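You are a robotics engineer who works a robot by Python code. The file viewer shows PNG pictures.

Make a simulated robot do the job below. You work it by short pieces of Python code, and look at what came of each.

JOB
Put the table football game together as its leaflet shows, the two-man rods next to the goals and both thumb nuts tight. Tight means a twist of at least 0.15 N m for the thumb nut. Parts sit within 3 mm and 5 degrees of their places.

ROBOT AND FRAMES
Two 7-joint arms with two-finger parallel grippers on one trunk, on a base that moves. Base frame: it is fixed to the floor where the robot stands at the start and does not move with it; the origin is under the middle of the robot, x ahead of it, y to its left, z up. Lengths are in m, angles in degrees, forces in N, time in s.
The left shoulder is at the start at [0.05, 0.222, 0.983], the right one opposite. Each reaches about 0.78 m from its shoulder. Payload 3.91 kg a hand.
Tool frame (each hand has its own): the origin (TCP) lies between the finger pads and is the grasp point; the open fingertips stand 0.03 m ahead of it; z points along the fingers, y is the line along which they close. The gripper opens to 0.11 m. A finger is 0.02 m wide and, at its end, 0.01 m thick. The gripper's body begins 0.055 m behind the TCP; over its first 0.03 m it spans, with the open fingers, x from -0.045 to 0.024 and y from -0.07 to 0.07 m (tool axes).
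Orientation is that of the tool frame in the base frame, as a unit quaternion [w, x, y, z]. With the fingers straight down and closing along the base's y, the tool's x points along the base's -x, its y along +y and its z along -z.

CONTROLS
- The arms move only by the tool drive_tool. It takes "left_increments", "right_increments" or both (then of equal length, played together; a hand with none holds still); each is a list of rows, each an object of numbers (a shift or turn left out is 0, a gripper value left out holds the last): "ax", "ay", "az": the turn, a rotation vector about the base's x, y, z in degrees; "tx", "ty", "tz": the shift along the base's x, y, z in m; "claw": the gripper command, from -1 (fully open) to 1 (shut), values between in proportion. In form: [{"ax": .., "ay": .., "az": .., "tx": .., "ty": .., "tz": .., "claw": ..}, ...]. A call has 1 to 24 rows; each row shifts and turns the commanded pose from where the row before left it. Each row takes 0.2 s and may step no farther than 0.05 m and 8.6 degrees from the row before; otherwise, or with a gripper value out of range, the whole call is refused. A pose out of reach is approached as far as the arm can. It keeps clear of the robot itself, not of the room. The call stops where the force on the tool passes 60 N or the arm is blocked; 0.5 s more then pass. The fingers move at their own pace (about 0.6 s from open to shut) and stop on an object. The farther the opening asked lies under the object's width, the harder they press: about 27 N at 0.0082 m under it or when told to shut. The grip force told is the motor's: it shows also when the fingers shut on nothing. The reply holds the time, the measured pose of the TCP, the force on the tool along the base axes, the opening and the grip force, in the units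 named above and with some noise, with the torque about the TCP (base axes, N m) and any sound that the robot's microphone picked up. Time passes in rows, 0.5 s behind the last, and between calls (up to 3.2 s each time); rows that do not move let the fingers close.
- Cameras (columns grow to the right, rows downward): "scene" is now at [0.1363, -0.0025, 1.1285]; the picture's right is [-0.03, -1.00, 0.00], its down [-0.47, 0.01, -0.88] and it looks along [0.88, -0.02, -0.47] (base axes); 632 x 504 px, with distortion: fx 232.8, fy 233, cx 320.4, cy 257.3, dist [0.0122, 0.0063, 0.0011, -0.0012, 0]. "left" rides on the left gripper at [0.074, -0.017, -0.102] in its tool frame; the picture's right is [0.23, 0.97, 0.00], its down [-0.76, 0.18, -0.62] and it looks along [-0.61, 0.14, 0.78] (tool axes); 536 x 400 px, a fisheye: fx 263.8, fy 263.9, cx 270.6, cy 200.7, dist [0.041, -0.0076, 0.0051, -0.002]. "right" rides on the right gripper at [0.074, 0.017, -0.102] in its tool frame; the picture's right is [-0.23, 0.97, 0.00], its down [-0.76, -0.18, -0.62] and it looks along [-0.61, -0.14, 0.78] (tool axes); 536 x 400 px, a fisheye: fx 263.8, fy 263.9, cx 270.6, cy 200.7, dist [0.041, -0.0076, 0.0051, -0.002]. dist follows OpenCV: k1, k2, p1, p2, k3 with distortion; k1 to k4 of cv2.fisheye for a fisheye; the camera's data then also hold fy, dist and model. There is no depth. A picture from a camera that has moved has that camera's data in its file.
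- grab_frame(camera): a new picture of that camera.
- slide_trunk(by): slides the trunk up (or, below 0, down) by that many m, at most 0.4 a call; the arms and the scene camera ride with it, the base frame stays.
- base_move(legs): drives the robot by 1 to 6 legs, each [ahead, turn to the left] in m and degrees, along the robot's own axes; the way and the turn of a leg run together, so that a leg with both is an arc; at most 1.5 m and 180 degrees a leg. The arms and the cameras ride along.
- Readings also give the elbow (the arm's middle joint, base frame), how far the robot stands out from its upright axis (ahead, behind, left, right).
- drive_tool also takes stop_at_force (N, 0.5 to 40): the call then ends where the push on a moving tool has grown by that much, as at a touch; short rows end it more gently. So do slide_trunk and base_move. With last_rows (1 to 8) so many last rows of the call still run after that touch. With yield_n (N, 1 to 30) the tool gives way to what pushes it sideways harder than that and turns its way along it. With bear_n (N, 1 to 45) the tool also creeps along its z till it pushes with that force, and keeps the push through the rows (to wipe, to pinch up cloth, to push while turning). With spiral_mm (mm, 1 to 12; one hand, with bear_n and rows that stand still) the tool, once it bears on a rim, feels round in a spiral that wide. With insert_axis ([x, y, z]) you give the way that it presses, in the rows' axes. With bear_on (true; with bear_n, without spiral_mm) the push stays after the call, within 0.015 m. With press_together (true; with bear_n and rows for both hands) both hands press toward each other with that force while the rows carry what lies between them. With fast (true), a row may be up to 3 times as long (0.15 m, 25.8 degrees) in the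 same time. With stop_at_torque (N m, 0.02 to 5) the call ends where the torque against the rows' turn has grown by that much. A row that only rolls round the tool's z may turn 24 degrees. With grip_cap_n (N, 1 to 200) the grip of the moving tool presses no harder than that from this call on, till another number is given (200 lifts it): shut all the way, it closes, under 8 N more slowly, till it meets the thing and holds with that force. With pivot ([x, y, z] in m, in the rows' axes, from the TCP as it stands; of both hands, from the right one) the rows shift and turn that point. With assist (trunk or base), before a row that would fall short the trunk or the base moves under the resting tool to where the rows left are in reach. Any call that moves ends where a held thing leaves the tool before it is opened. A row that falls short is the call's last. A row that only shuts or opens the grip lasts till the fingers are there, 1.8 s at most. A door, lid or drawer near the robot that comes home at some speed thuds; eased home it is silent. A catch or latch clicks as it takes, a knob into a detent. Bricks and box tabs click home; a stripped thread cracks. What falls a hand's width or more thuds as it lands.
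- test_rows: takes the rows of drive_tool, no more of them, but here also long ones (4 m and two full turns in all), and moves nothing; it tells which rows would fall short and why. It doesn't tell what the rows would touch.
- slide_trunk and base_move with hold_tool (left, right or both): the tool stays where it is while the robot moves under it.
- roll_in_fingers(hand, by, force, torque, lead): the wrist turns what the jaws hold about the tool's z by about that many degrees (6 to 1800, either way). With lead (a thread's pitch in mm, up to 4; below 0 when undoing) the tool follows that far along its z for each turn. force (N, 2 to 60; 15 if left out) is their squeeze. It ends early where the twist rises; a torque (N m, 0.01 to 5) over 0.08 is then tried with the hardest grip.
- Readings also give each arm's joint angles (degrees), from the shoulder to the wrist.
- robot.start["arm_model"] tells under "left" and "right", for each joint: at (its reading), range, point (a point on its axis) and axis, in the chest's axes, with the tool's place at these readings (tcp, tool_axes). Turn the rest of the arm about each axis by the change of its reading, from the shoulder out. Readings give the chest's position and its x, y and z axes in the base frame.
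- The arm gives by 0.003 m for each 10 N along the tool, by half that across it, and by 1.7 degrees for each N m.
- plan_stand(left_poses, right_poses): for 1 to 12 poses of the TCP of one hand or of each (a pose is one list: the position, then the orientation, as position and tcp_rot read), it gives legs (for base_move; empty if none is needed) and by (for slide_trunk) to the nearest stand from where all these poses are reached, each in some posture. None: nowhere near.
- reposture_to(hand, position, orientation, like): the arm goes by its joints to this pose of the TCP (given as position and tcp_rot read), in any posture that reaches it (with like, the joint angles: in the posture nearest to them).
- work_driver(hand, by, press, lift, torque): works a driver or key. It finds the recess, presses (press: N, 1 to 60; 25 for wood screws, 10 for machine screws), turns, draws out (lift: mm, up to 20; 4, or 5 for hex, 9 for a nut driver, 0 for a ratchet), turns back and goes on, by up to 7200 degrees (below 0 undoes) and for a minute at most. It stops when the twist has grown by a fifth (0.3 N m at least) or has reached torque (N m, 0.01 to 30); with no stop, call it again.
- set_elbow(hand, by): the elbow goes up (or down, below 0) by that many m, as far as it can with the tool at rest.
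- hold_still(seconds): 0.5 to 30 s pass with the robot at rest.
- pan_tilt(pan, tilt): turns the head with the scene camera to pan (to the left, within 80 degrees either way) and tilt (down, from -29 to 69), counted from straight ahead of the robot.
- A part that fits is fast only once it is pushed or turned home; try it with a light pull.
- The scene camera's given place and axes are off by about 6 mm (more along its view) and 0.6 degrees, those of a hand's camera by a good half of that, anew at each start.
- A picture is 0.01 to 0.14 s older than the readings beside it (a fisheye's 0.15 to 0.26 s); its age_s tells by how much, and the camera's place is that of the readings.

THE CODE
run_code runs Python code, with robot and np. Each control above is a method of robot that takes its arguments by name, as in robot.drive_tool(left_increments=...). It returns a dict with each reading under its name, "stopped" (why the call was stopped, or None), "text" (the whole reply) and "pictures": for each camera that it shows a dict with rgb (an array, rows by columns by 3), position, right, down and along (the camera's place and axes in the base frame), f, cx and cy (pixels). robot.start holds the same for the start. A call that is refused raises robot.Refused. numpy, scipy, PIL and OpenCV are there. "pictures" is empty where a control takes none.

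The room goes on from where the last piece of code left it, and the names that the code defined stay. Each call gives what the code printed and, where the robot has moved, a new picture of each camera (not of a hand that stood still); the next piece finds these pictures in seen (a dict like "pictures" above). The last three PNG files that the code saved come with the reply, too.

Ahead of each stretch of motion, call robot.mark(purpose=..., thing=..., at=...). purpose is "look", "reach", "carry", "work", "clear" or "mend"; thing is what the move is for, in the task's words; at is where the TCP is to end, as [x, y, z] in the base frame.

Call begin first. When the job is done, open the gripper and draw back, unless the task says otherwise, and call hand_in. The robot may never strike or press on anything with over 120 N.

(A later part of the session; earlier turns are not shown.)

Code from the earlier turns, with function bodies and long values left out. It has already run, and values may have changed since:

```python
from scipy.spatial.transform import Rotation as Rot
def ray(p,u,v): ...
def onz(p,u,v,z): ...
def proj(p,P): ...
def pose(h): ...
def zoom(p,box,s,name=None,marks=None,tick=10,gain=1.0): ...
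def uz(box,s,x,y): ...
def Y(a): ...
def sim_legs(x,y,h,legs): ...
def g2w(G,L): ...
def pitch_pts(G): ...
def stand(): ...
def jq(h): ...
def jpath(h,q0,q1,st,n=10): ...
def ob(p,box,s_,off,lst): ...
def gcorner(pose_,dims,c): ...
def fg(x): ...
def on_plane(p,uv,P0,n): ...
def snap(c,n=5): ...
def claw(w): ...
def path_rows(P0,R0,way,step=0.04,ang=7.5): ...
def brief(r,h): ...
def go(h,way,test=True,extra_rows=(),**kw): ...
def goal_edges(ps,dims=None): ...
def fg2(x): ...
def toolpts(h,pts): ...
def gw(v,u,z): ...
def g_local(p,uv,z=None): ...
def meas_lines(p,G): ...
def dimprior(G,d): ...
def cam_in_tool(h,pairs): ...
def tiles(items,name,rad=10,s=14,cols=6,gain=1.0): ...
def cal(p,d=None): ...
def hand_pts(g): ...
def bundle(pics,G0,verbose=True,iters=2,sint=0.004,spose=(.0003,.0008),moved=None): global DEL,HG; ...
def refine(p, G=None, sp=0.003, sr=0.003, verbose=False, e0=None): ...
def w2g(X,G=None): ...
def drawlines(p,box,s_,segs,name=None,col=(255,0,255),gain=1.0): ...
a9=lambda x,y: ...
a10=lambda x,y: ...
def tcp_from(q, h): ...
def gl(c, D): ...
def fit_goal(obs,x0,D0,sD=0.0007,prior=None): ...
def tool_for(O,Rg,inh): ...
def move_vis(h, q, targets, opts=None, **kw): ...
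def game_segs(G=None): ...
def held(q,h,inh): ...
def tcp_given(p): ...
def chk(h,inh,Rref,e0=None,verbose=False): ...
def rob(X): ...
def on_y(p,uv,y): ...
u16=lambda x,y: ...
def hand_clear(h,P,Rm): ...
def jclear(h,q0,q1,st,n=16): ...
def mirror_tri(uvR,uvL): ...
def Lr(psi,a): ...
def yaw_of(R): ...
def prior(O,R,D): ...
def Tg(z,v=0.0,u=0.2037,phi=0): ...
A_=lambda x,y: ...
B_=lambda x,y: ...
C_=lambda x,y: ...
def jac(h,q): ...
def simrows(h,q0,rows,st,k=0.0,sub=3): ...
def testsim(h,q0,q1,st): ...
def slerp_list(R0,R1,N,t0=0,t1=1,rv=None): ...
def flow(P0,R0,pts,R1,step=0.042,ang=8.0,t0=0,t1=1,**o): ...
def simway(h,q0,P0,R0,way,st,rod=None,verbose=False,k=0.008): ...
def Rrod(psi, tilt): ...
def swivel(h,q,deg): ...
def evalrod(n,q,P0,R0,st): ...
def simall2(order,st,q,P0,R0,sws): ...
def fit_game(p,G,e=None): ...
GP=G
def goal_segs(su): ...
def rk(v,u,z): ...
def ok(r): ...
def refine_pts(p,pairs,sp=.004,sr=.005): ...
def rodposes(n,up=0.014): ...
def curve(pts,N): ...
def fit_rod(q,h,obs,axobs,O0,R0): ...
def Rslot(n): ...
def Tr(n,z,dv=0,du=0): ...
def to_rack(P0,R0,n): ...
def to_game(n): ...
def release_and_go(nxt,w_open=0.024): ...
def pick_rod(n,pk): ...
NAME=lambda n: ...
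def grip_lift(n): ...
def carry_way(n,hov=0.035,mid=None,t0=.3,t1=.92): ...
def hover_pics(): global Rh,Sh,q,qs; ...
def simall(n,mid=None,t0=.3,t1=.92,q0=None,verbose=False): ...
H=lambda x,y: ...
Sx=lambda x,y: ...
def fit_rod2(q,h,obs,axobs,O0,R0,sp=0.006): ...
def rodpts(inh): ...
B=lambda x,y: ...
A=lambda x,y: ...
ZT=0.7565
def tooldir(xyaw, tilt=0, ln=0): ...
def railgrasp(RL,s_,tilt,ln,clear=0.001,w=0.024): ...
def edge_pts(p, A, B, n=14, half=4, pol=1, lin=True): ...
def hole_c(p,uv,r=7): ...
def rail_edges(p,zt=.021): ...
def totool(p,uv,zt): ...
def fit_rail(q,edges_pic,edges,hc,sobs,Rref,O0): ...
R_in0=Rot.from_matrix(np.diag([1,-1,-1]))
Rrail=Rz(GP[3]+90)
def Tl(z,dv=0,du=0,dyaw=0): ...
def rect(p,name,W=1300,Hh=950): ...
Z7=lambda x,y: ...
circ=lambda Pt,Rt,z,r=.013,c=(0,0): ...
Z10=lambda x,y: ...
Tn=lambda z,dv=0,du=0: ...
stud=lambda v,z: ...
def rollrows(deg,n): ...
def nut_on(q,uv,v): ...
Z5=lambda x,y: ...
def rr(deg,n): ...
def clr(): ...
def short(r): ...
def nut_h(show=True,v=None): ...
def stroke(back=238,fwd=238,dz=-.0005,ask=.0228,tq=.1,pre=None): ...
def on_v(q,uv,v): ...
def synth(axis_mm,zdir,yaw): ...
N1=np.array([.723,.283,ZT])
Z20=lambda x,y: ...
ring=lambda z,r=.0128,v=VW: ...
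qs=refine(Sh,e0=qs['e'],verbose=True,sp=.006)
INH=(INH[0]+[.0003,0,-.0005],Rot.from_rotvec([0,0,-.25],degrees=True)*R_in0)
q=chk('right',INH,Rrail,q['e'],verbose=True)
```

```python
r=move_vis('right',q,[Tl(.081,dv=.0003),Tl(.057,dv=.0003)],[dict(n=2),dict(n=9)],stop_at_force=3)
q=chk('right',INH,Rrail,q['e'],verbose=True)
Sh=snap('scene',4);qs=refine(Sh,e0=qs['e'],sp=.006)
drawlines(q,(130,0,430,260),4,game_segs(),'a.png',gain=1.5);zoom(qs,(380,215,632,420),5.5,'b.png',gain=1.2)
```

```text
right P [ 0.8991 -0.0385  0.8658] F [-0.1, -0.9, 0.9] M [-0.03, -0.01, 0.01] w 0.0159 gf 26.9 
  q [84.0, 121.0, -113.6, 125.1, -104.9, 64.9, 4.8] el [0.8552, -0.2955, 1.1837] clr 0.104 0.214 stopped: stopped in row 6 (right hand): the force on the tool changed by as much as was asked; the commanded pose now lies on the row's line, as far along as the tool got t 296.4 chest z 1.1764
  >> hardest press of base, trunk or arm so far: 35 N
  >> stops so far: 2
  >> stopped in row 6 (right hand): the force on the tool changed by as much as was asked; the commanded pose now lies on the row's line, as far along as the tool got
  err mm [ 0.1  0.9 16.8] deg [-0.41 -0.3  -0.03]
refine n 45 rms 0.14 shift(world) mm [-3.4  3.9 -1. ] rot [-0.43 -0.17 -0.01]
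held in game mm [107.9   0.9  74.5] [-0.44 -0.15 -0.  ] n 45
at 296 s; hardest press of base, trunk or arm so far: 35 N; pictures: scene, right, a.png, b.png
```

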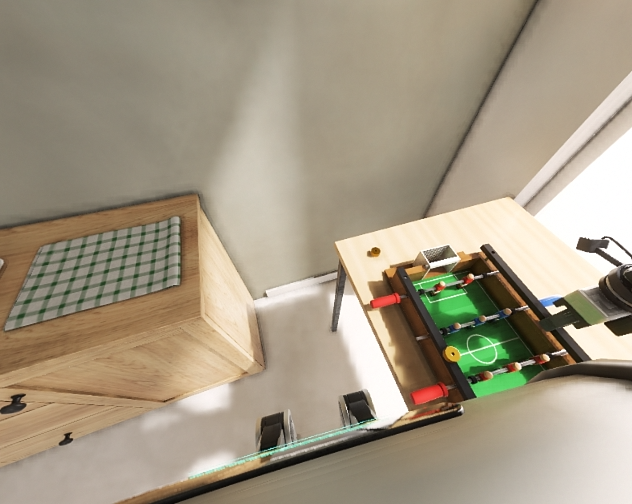

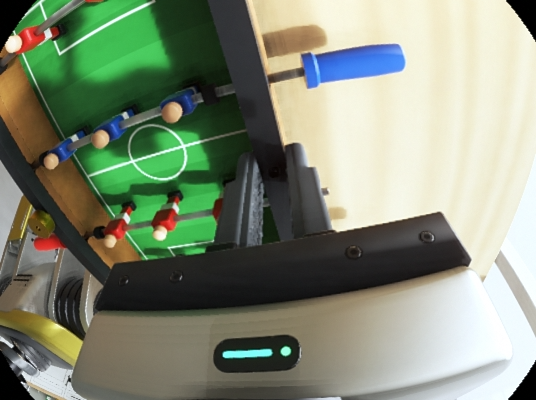

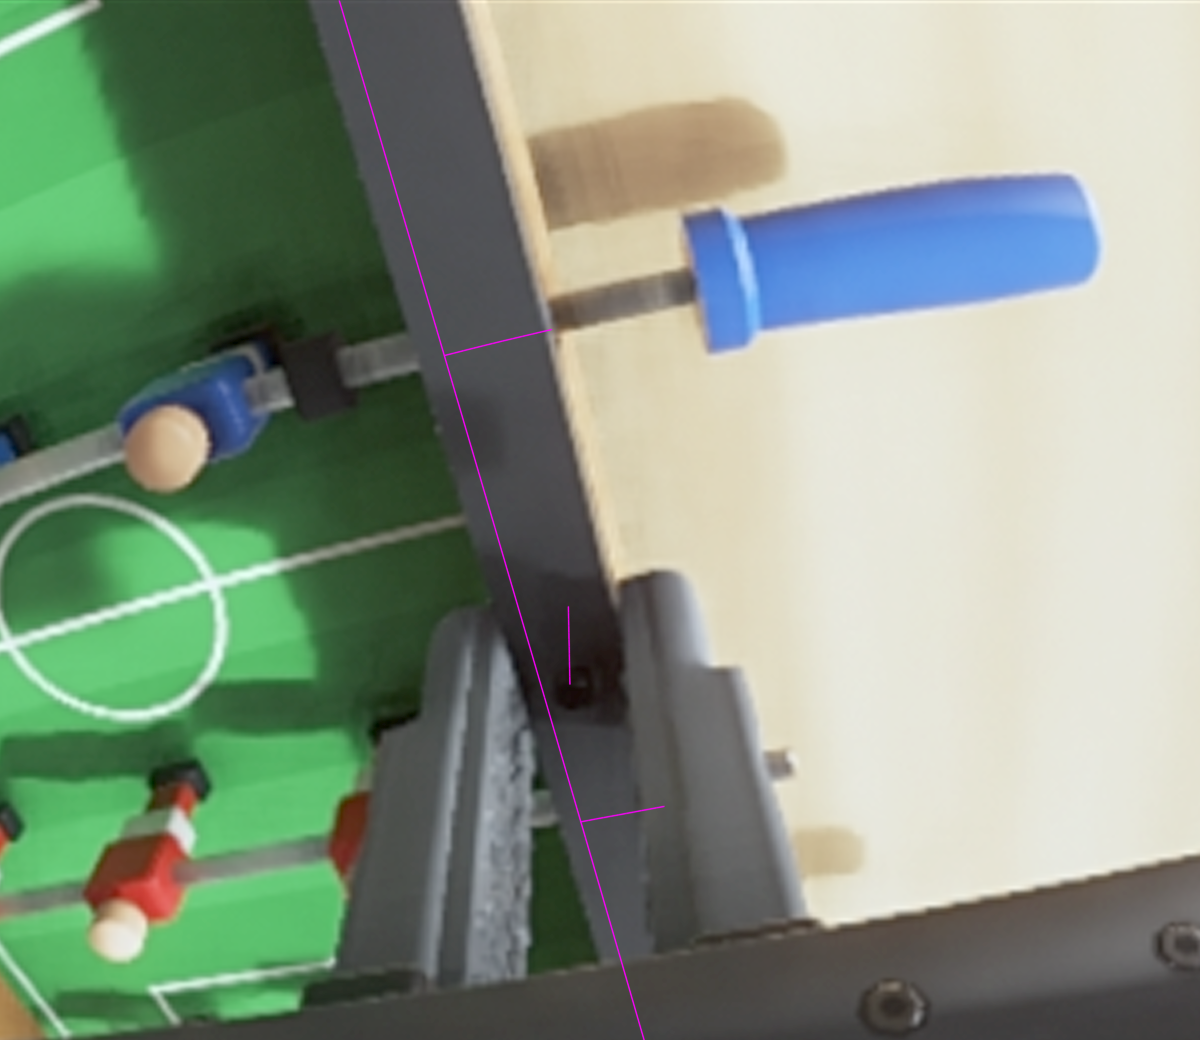

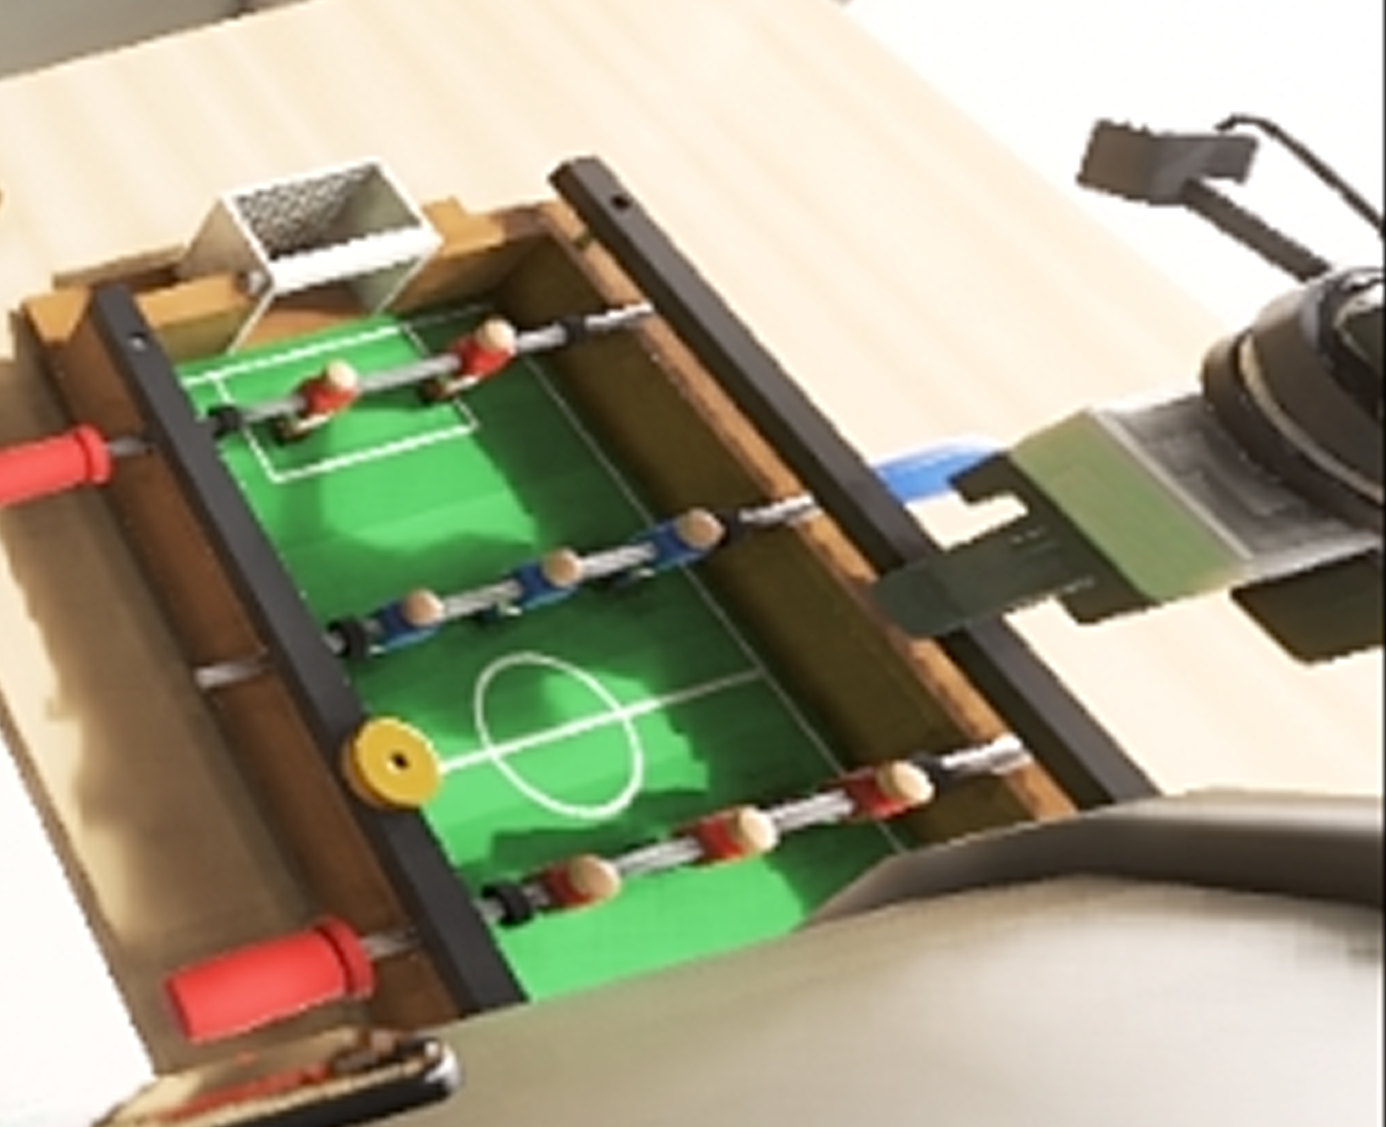

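```python
r=move_vis('right',q,[Tl(.0745,dv=-.0002,du=-.0002),Tl(.057,dv=-.0002,du=-.0002)],[dict(n=2),dict(n=7)],stop_at_force=5)
q=chk('right',INH,Rrail,q['e'],verbose=True)
Sh=snap('scene',4);qs=refine(Sh,e0=qs['e'],sp=.006)
drawlines(q,(130,0,430,260),4,game_segs(),'a.png',gain=1.5);zoom(qs,(380,215,632,420),5.5,'b.png',gain=1.2)
```

```text
right P [ 0.898  -0.0405  0.8527] F [0.3, 0.8, 0.7] M [-0.15, 0.04, 0.08] w 0.0159 gf 27.4 
  q [83.4, 119.8, -116.3, 124.2, -106.7, 61.7, 5.8] el [0.8582, -0.2873, 1.1824] clr 0.105 0.214 stopped: stopped in row 9 (right hand): the force on the tool changed by as much as was asked; the commanded pose now lies on the row's line, as far along as the tool got t 298.9 chest z 1.1764
  >> hardest press of base, trunk or arm so far: 35 N
  >> stops so far: 2
  >> stopped in row 9 (right hand): the force on the tool changed by as much as was asked; the commanded pose now lies on the row's line, as far along as the tool got
  err mm [ 0.2 -0.9  4.4] deg [-0.21 -0.02  0.16]
refine n 40 rms 0.15 shift(world) mm [-4.8  3.5 -0.8] rot [-0.17 -0.07  0.16]
held in game mm [106.8  -0.9  60.4] [-0.09 -0.29  0.04] n 40
at 299 s; hardest press of base, trunk or arm so far: 35 N; pictures: scene, right, a.png, b.png
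```

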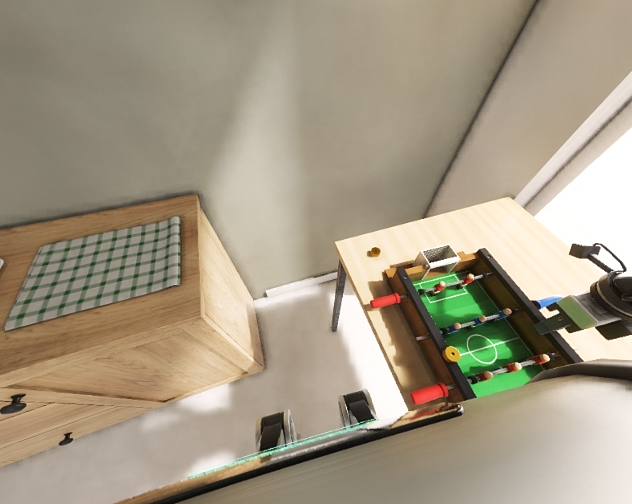

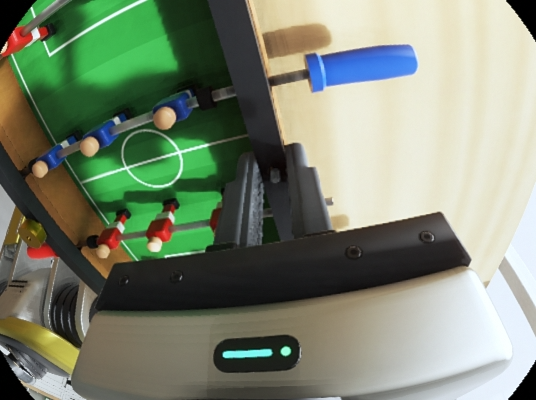

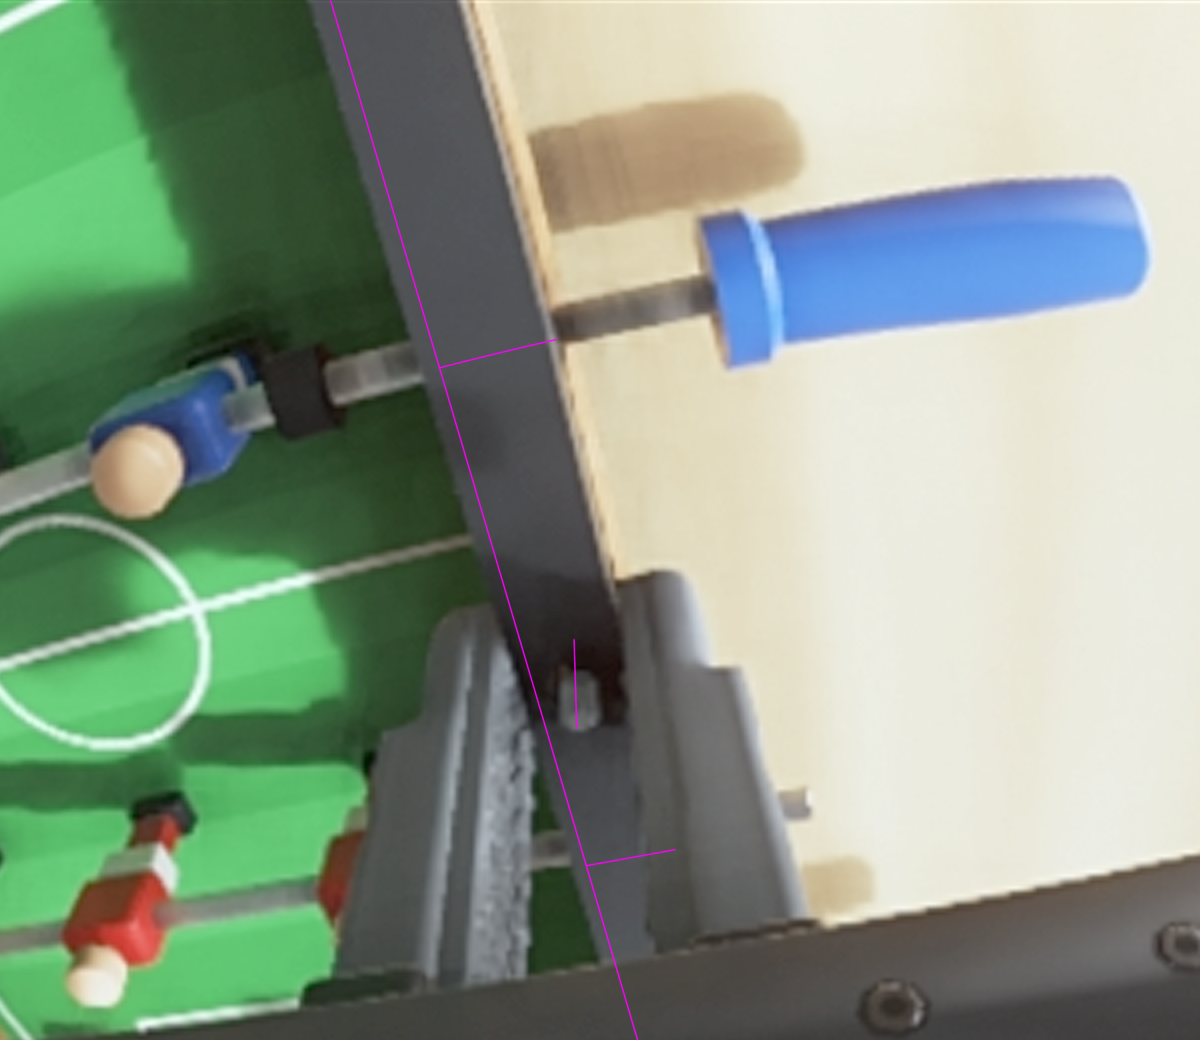

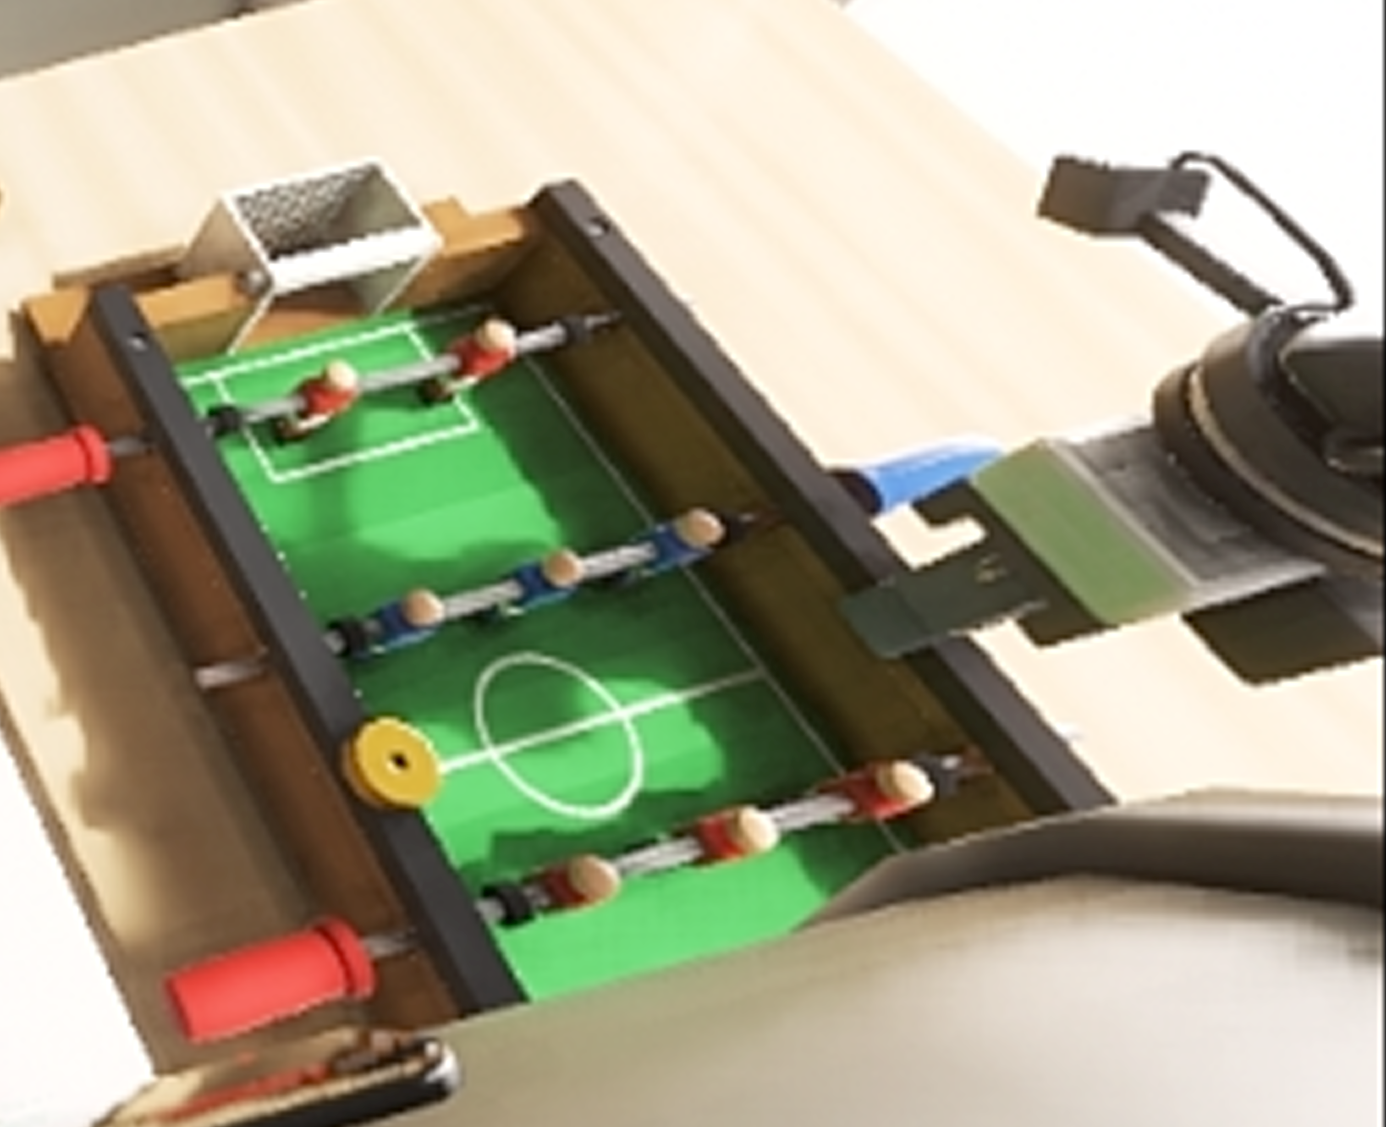

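```python
p=snap('right',10);qq=refine(p,e0=q['e']);uv=proj(qq,[g2w(GP,[-.107,0,.068])[0]])[0];print(uv,np.degrees(np.arccos(-ray(qq,*uv)[2])))
bx=(max(int(uv[0])-28,0),int(uv[1])-28,max(int(uv[0])-28,0)+56,int(uv[1])+28);print(bx)
zoom(qq,bx,20,'a.png',gain=2.5)
rl=[g2w(GP,[-.107+s*.008,u,z])[0] for s,z in((-1,.062),(1,.062),(1,.048)) for u in np.arange(-.05,.05,.005)]
zoom(qq,bx,20,'b.png',gain=2.5,marks=proj(qq,ring(.076,v=-.107)+ring(.064,v=-.107)+rl))
```

```text
[ 33.4809 231.3519] 63.7251586971958
(5, 203, 61, 259)
at 299 s; hardest press of base, trunk or arm so far: 35 N; pictures: a.png, b.png
```

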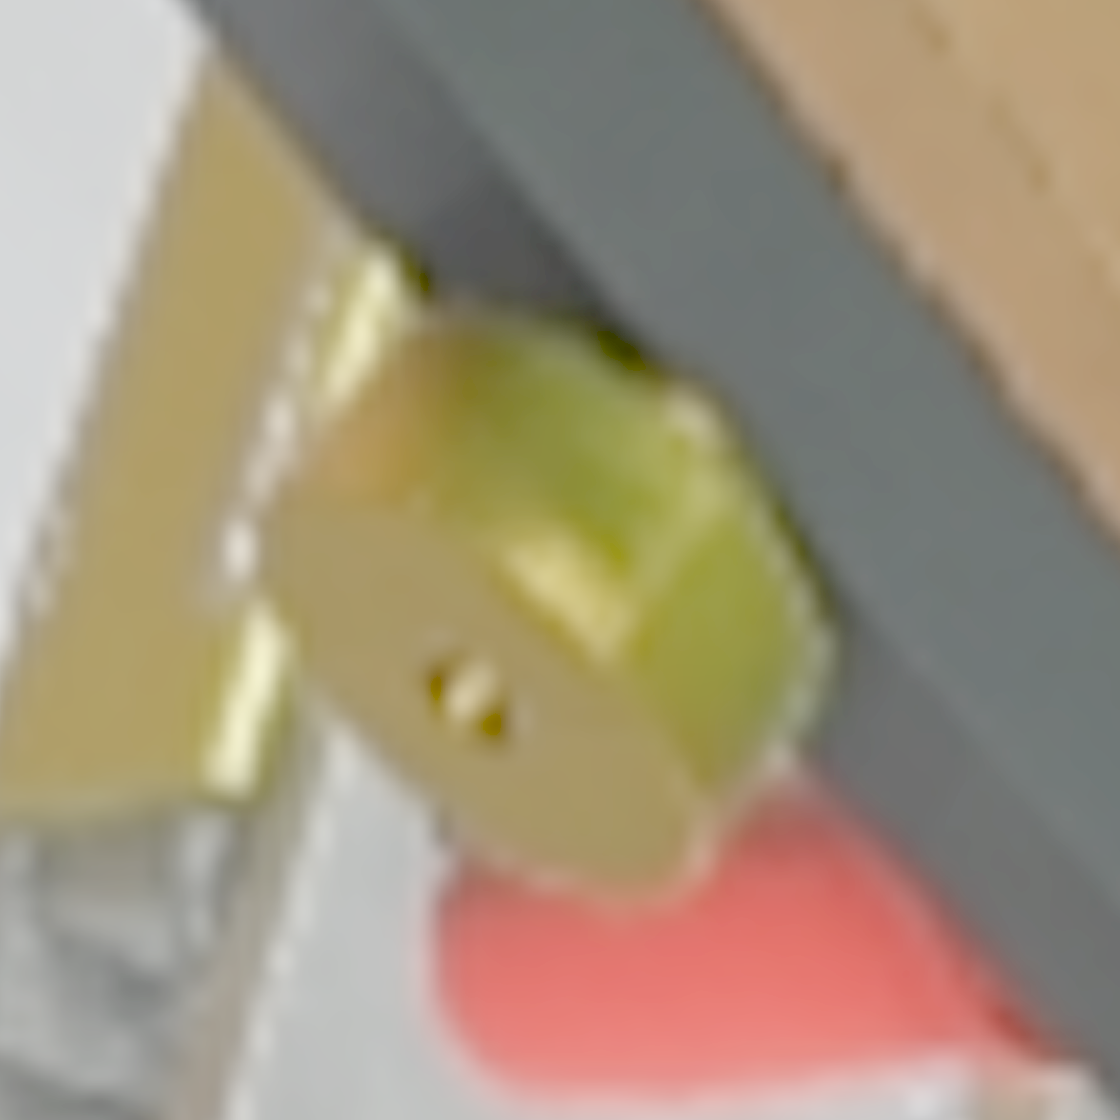

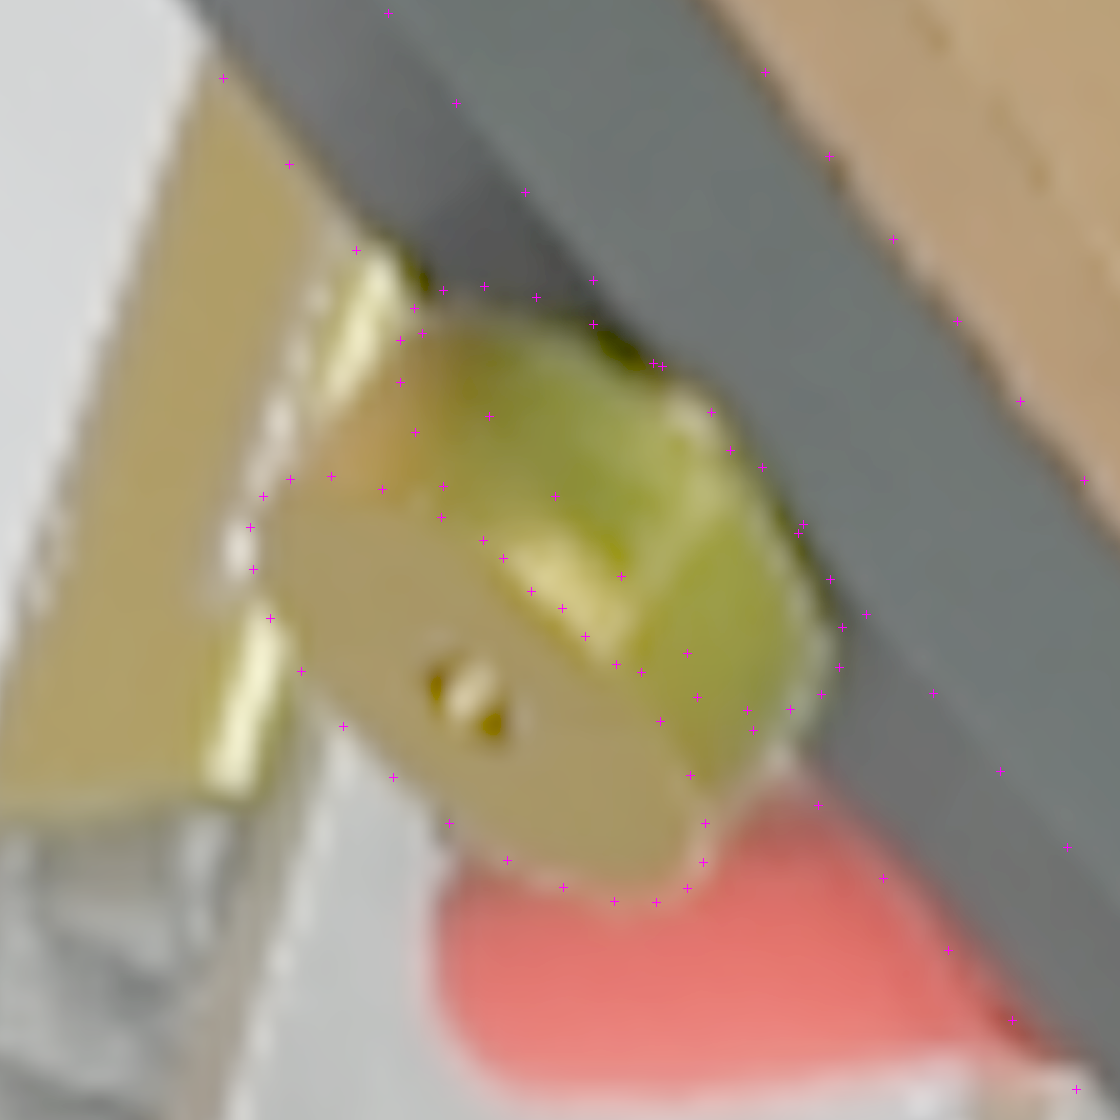

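```python
zoom(qs,(355,235,395,270),25,'a.png',marks=proj(qs,[N1+[0,0,.012],N1]))
st=stand();P0,R0=pose('right');off=P0-tcp_from(q,'right')[0];print(off)
pre=N1+off+[0,0,.034+.05];Rk1=tooldir(80)
w=flow(P0+[0,0,.025],R0,[P0+[-.003,.005,.055],np.array([.85,.08,.925]),np.array([.76,.23,.91]),pre+[.003,-.005,.03],pre],Rk1,step=.042)
q1=simrows('right',jq('right'),[dict(tz=.025)],st,0.008)[-1]
q2=simway('right',q1,P0+[0,0,.025],R0,w,st,verbose=True);simway('right',q2,pre,Rk1,[(pre-[0,0,.05],Rk1,{})],st)
```

```text
[ 0.0026 -0.0027  0.0001]
rows 11 arm 0.107@0 hand 0.215 rod 9.000 jm 14(j4) dq 8 err 0.000 end [  77.   49. -100.   95. -101.   71.   47.]
    [  83.  123. -103.  130. -100.   73.    6.] [0.107 0.215]
    [  84.  116. -101.  130.  -99.   76.   13.] [0.11  0.241]
    [  85.  108. -100.  129.  -99.   77.   20.] [0.117 0.271]
    [ 85.  99. -99. 127. -98.  78.  27.] [0.128 0.303]
    [ 86.  91. -99. 125. -98.  79.  32.] [0.141 0.334]
    [ 85.  83. -99. 121. -98.  79.  38.] [0.155 0.364]
    [ 85.  75. -98. 117. -97.  79.  42.] [0.166 0.394]
    [ 85.  67. -98. 112. -97.  79.  45.] [0.176 0.424]
    [ 84.  59. -98. 107. -97.  78.  47.] [0.183 0.453]
    [ 81.  52. -99. 100. -99.  76.  48.] [0.186 0.476]
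    [  77.   49. -100.   95. -101.   71.   47.] [0.187 0.484]
rows 2 arm 0.186@1 hand 0.484 rod 9.000 jm 45(j3) dq 3 err 0.000 end [  72.   46. -102.   90. -104.   66.   46.]
at 299 s; hardest press of base, trunk or arm so far: 35 N; pictures: a.png
```

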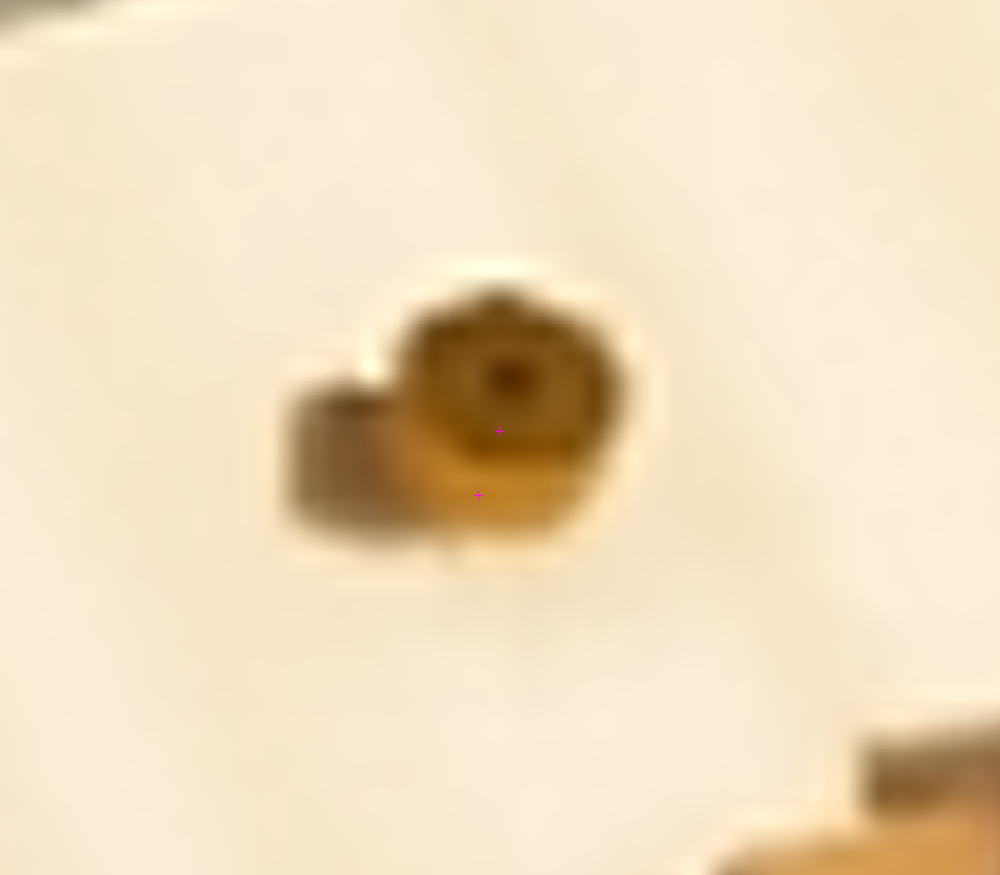

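```python
QS1=qs;uvS1=uz((355,235),25,508,375);N1=np.r_[onz(qs,*uvS1,ZT+.013)[:2],ZT];print(N1)
pre=N1+off+[0,0,.034+.05]
robot.mark(purpose='clear',thing='rail (on the far wall)',at=(P0+[0,0,.025]).tolist())
ok(go('right',[(P0,R0,dict(claw=claw(.036),n=2)),(P0+[0,0,.025],R0,dict(n=1))]))
robot.mark(purpose='reach',thing='thumb nut',at=(N1+[0,0,.034]).tolist())
w=flow(*pose('right'),[P0+[-.003,.005,.055],np.array([.85,.08,.925]),np.array([.765,.235,.91]),pre+[.003,-.005,.03],pre],Rk1,step=.04)
ok(go('right',w))
Rm2=cal(snap('right',4));zoom(Rm2,(190,40,350,200),7,'a.png',marks=proj(Rm2,[N1+off,N1+off+[0,0,.012]]))
Sh=snap('scene',4);qs=refine(Sh,e0=qs['e'],sp=.006);zoom(qs,(380,215,632,420),5.5,'b.png',gain=1.2)
```

```text
[0.7274 0.2885 0.7565]
right P [ 0.8979 -0.0398  0.8788] F [0.1, -0.6, -0.9] M [0.01, 0.01, 0.03] w 0.0356 gf 0.1 
  q [82.6, 122.4, -110.5, 126.6, -103.6, 66.0, 4.3] el [0.8529, -0.2981, 1.1864] clr 0.107 0.210 stopped: None t 300.2 chest z 1.1765
  >> hardest press of base, trunk or arm so far: 35 N
  >> stops so far: 2
  err mm [-0.1  0.7  1.1] deg [ 0.16 -0.01 -0.16]
right P [0.7305 0.2861 0.8389] F [0.2, -0.1, -0.4] M [-0.02, 0.0, 0.02] w 0.0356 gf 0.0 
  q [78.2, 47.3, -103.1, 92.9, -99.8, 68.9, 46.2] el [0.8676, 0.06, 1.1369] clr 0.193 0.489 stopped: None t 302.8 chest z 1.185
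  >> hardest press of base, trunk or arm so far: 35 N
  >> stops so far: 2
  err mm [ 0.4  0.4 -1.7] deg [ 0.15 -0.18  0.18]
at 303 s; hardest press of base, trunk or arm so far: 35 N; pictures: scene, right, a.png, b.png
```

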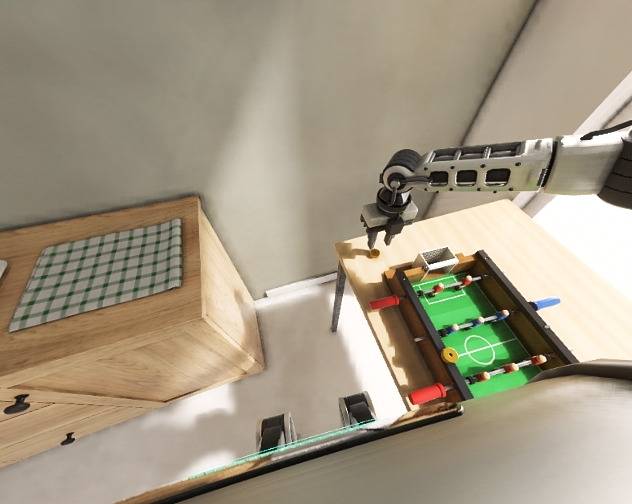

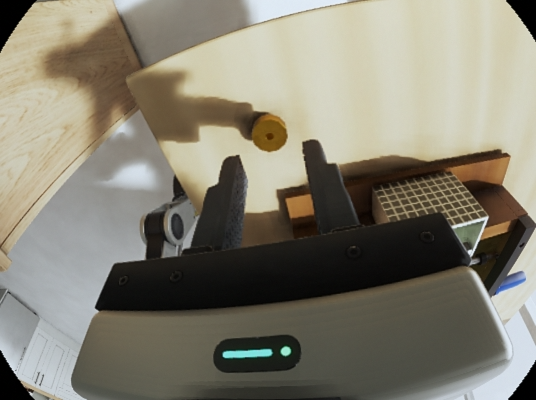

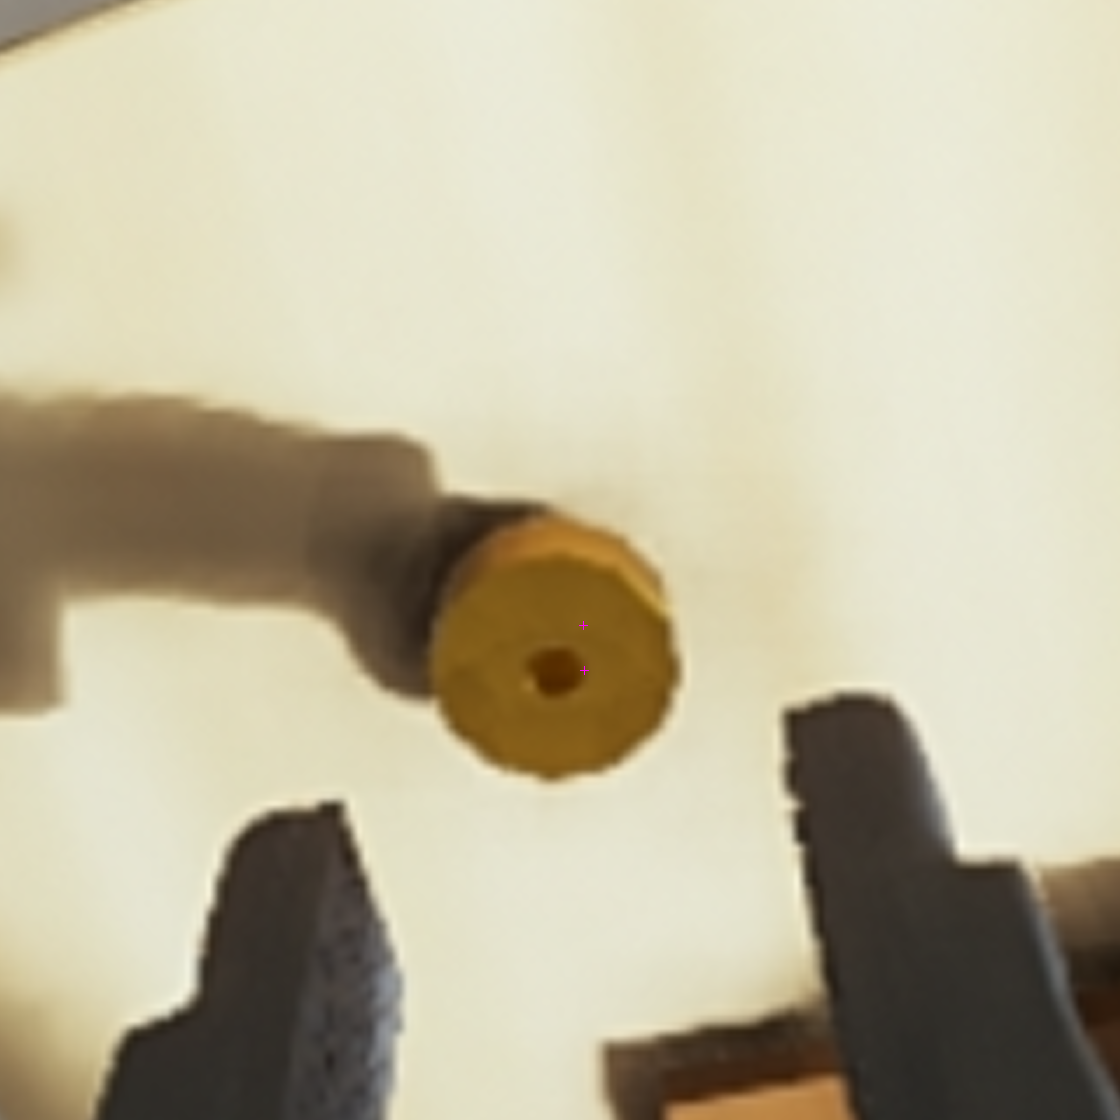

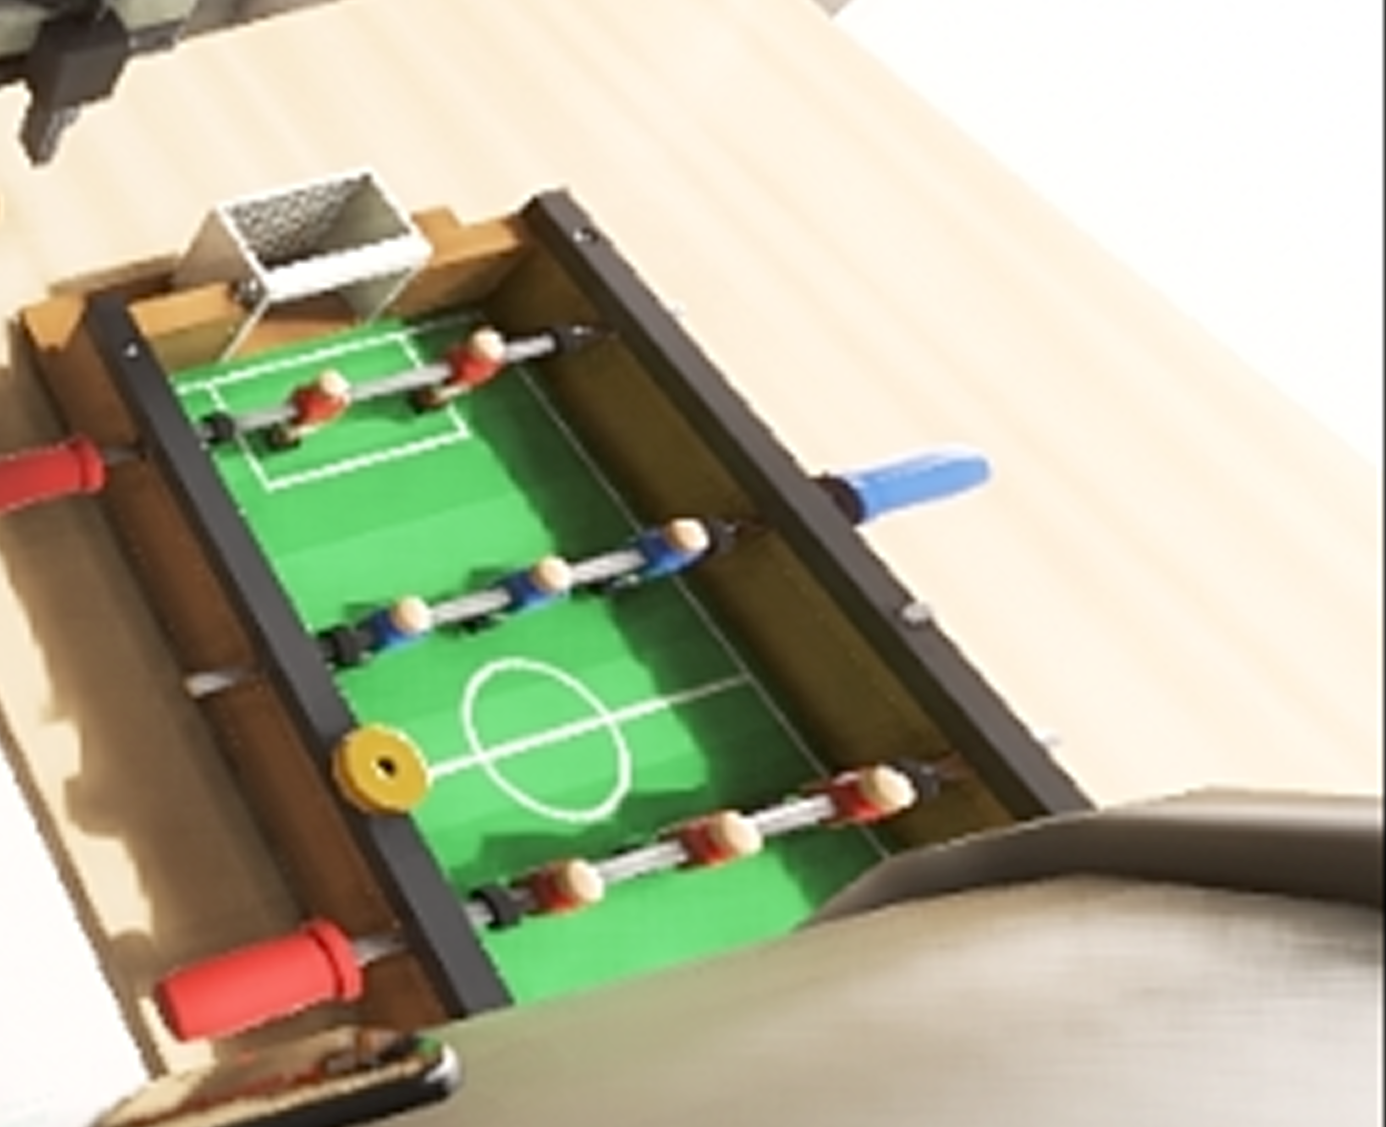

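```python
def nut_z(p,a,b,D=.0259):
    f=lambda z:np.linalg.norm(totool(p,a,z)-totool(p,b,z))
    z0,z1=.02,.08;return z0+(D-f(z0))*(z1-z0)/(f(z1)-f(z0))
zt=nut_z(Rm2,Z7(431,660),Z7(682,672));Pt,Rt=tcp_from(Rm2,'right');c_=Pt+Rt.apply(totool(Rm2,Z7(554,670),zt));print(zt,c_)
ztop=.7715
c_=onz(Rm2,*Z7(554,670),ztop);print(c_)
ok(move_vis('right',Rm2,[(np.r_[c_[:2],ztop+.0215+.014],Rk1)],[dict(n=2)]))
Rm3=cal(snap('right',4));Pt,Rt=tcp_from(Rm3,'right');zoom(Rm3,(215,110,335,220),10,'a.png',marks=proj(Rm3,circ(Pt,Rt,Pt[2]-ztop)))
```

```text
0.0710654849021899 [0.7269 0.2861 0.7666]
[0.7277 0.2881 0.7715]
right P [0.729  0.2877 0.8084] F [-0.2, -0.3, 0.5] M [0.01, 0.02, -0.01] w 0.0356 gf 0.0 
  q [74.6, 45.3, -103.6, 88.9, -101.0, 65.3, 45.2] el [0.8647, 0.0635, 1.1193] clr 0.193 0.491 stopped: None t 303.8 chest z 1.1849
  >> hardest press of base, trunk or arm so far: 35 N
  >> stops so far: 2
  err mm [ 0.3 -0.2  0.2] deg [-0.04  0.46 -0.07]
at 304 s; hardest press of base, trunk or arm so far: 35 N; pictures: scene, right, a.png
```

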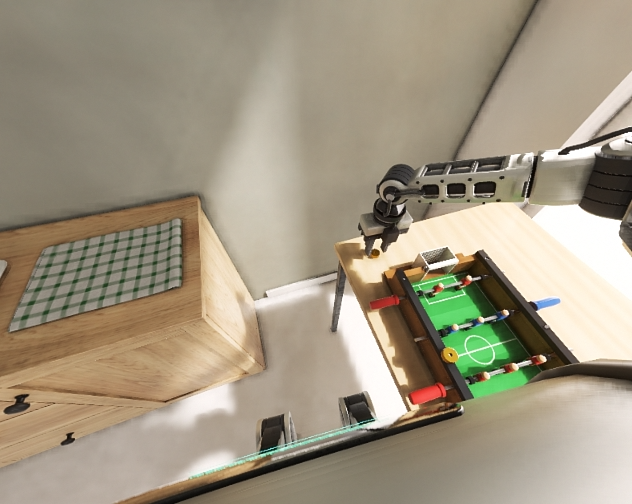

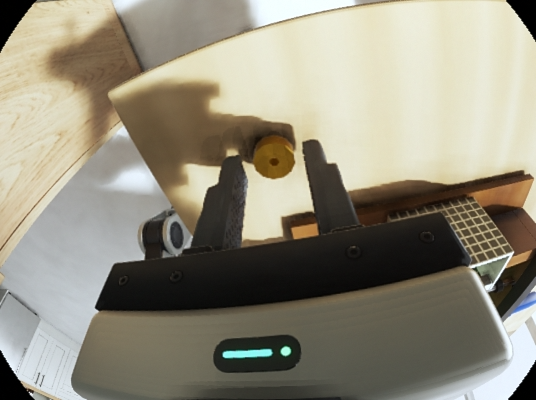

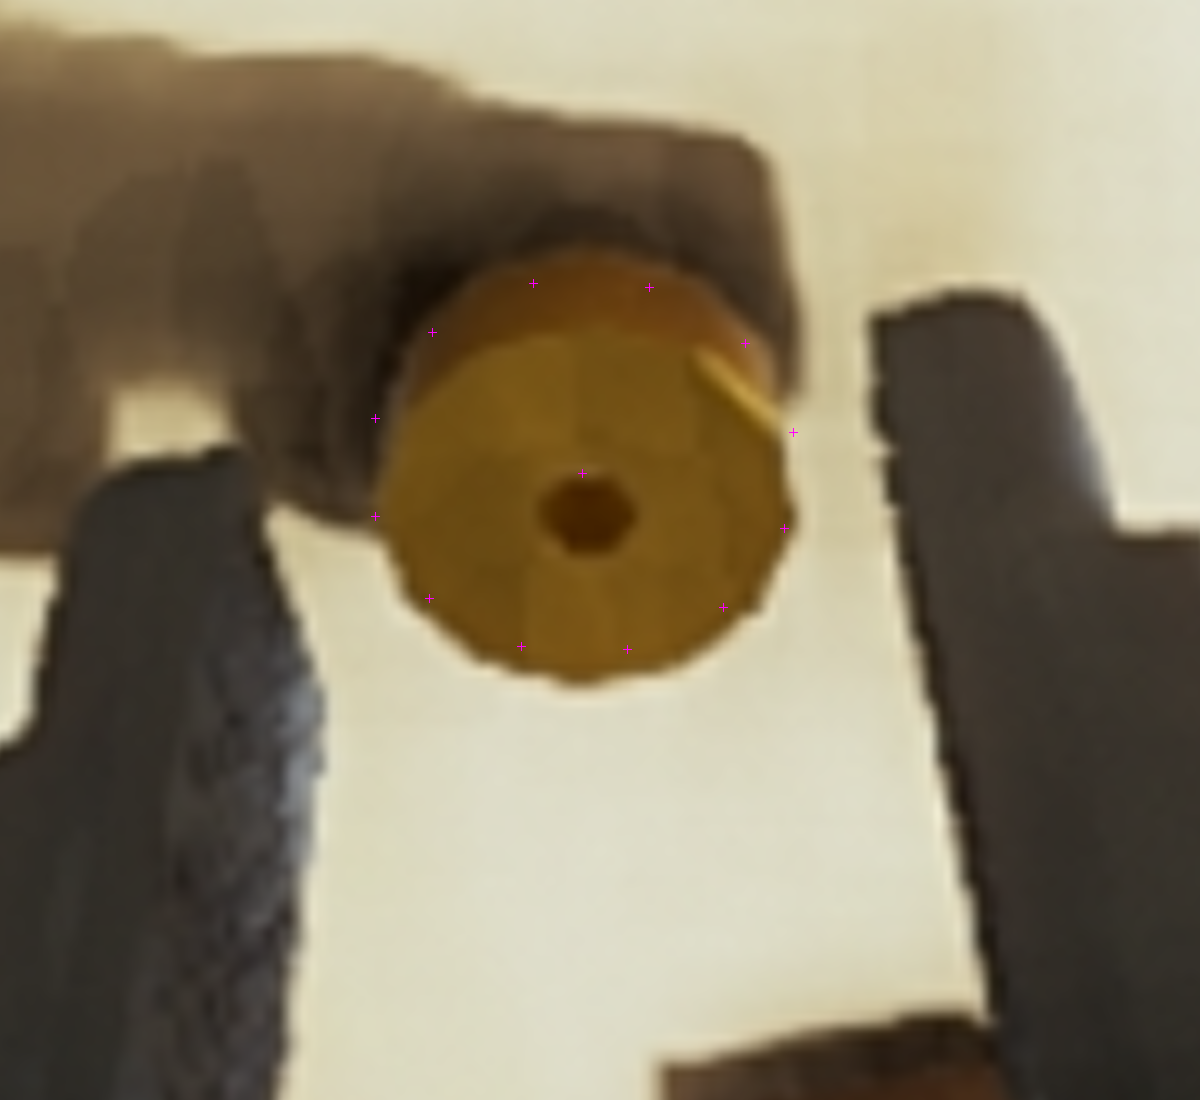

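```python
zt=nut_z(Rm3,Z10(377,503),Z10(797,520));Pt,Rt=tcp_from(Rm3,'right');o_=totool(Rm3,Z10(588,514),zt);c_=Pt+Rt.apply(o_);print(zt,o_,c_)
r=move_vis('right',Rm3,[(c_+[0,0,.0205],Rk1)],[dict(n=4)],stop_at_force=3)
Rm4=cal(snap('right',4));Pt,Rt=tcp_from(Rm4,'right');zoom(Rm4,(215,110,335,220),10,'a.png',marks=proj(Rm4,circ(Pt,Rt,.0212)))
```

```text
0.036838566686350466 [-0.0033 -0.0004  0.0368] [0.7268 0.284  0.7707]
right P [0.728  0.2837 0.7905] F [0.7, -1.1, 1.0] M [0.04, 0.0, 0.02] w 0.0356 gf 0.1 
  q [72.9, 44.4, -104.2, 87.7, -102.4, 63.9, 45.7] el [0.8593, 0.0641, 1.1113] clr 0.193 0.488 stopped: None t 305.1 chest z 1.1849
  >> hardest press of base, trunk or arm so far: 35 N
  >> stops so far: 2
  err mm [ 0.2 -0.7 -1.6] deg [-0.22 -0.21  0.07]
at 305 s; hardest press of base, trunk or arm so far: 35 N; pictures: scene, right, a.png
```

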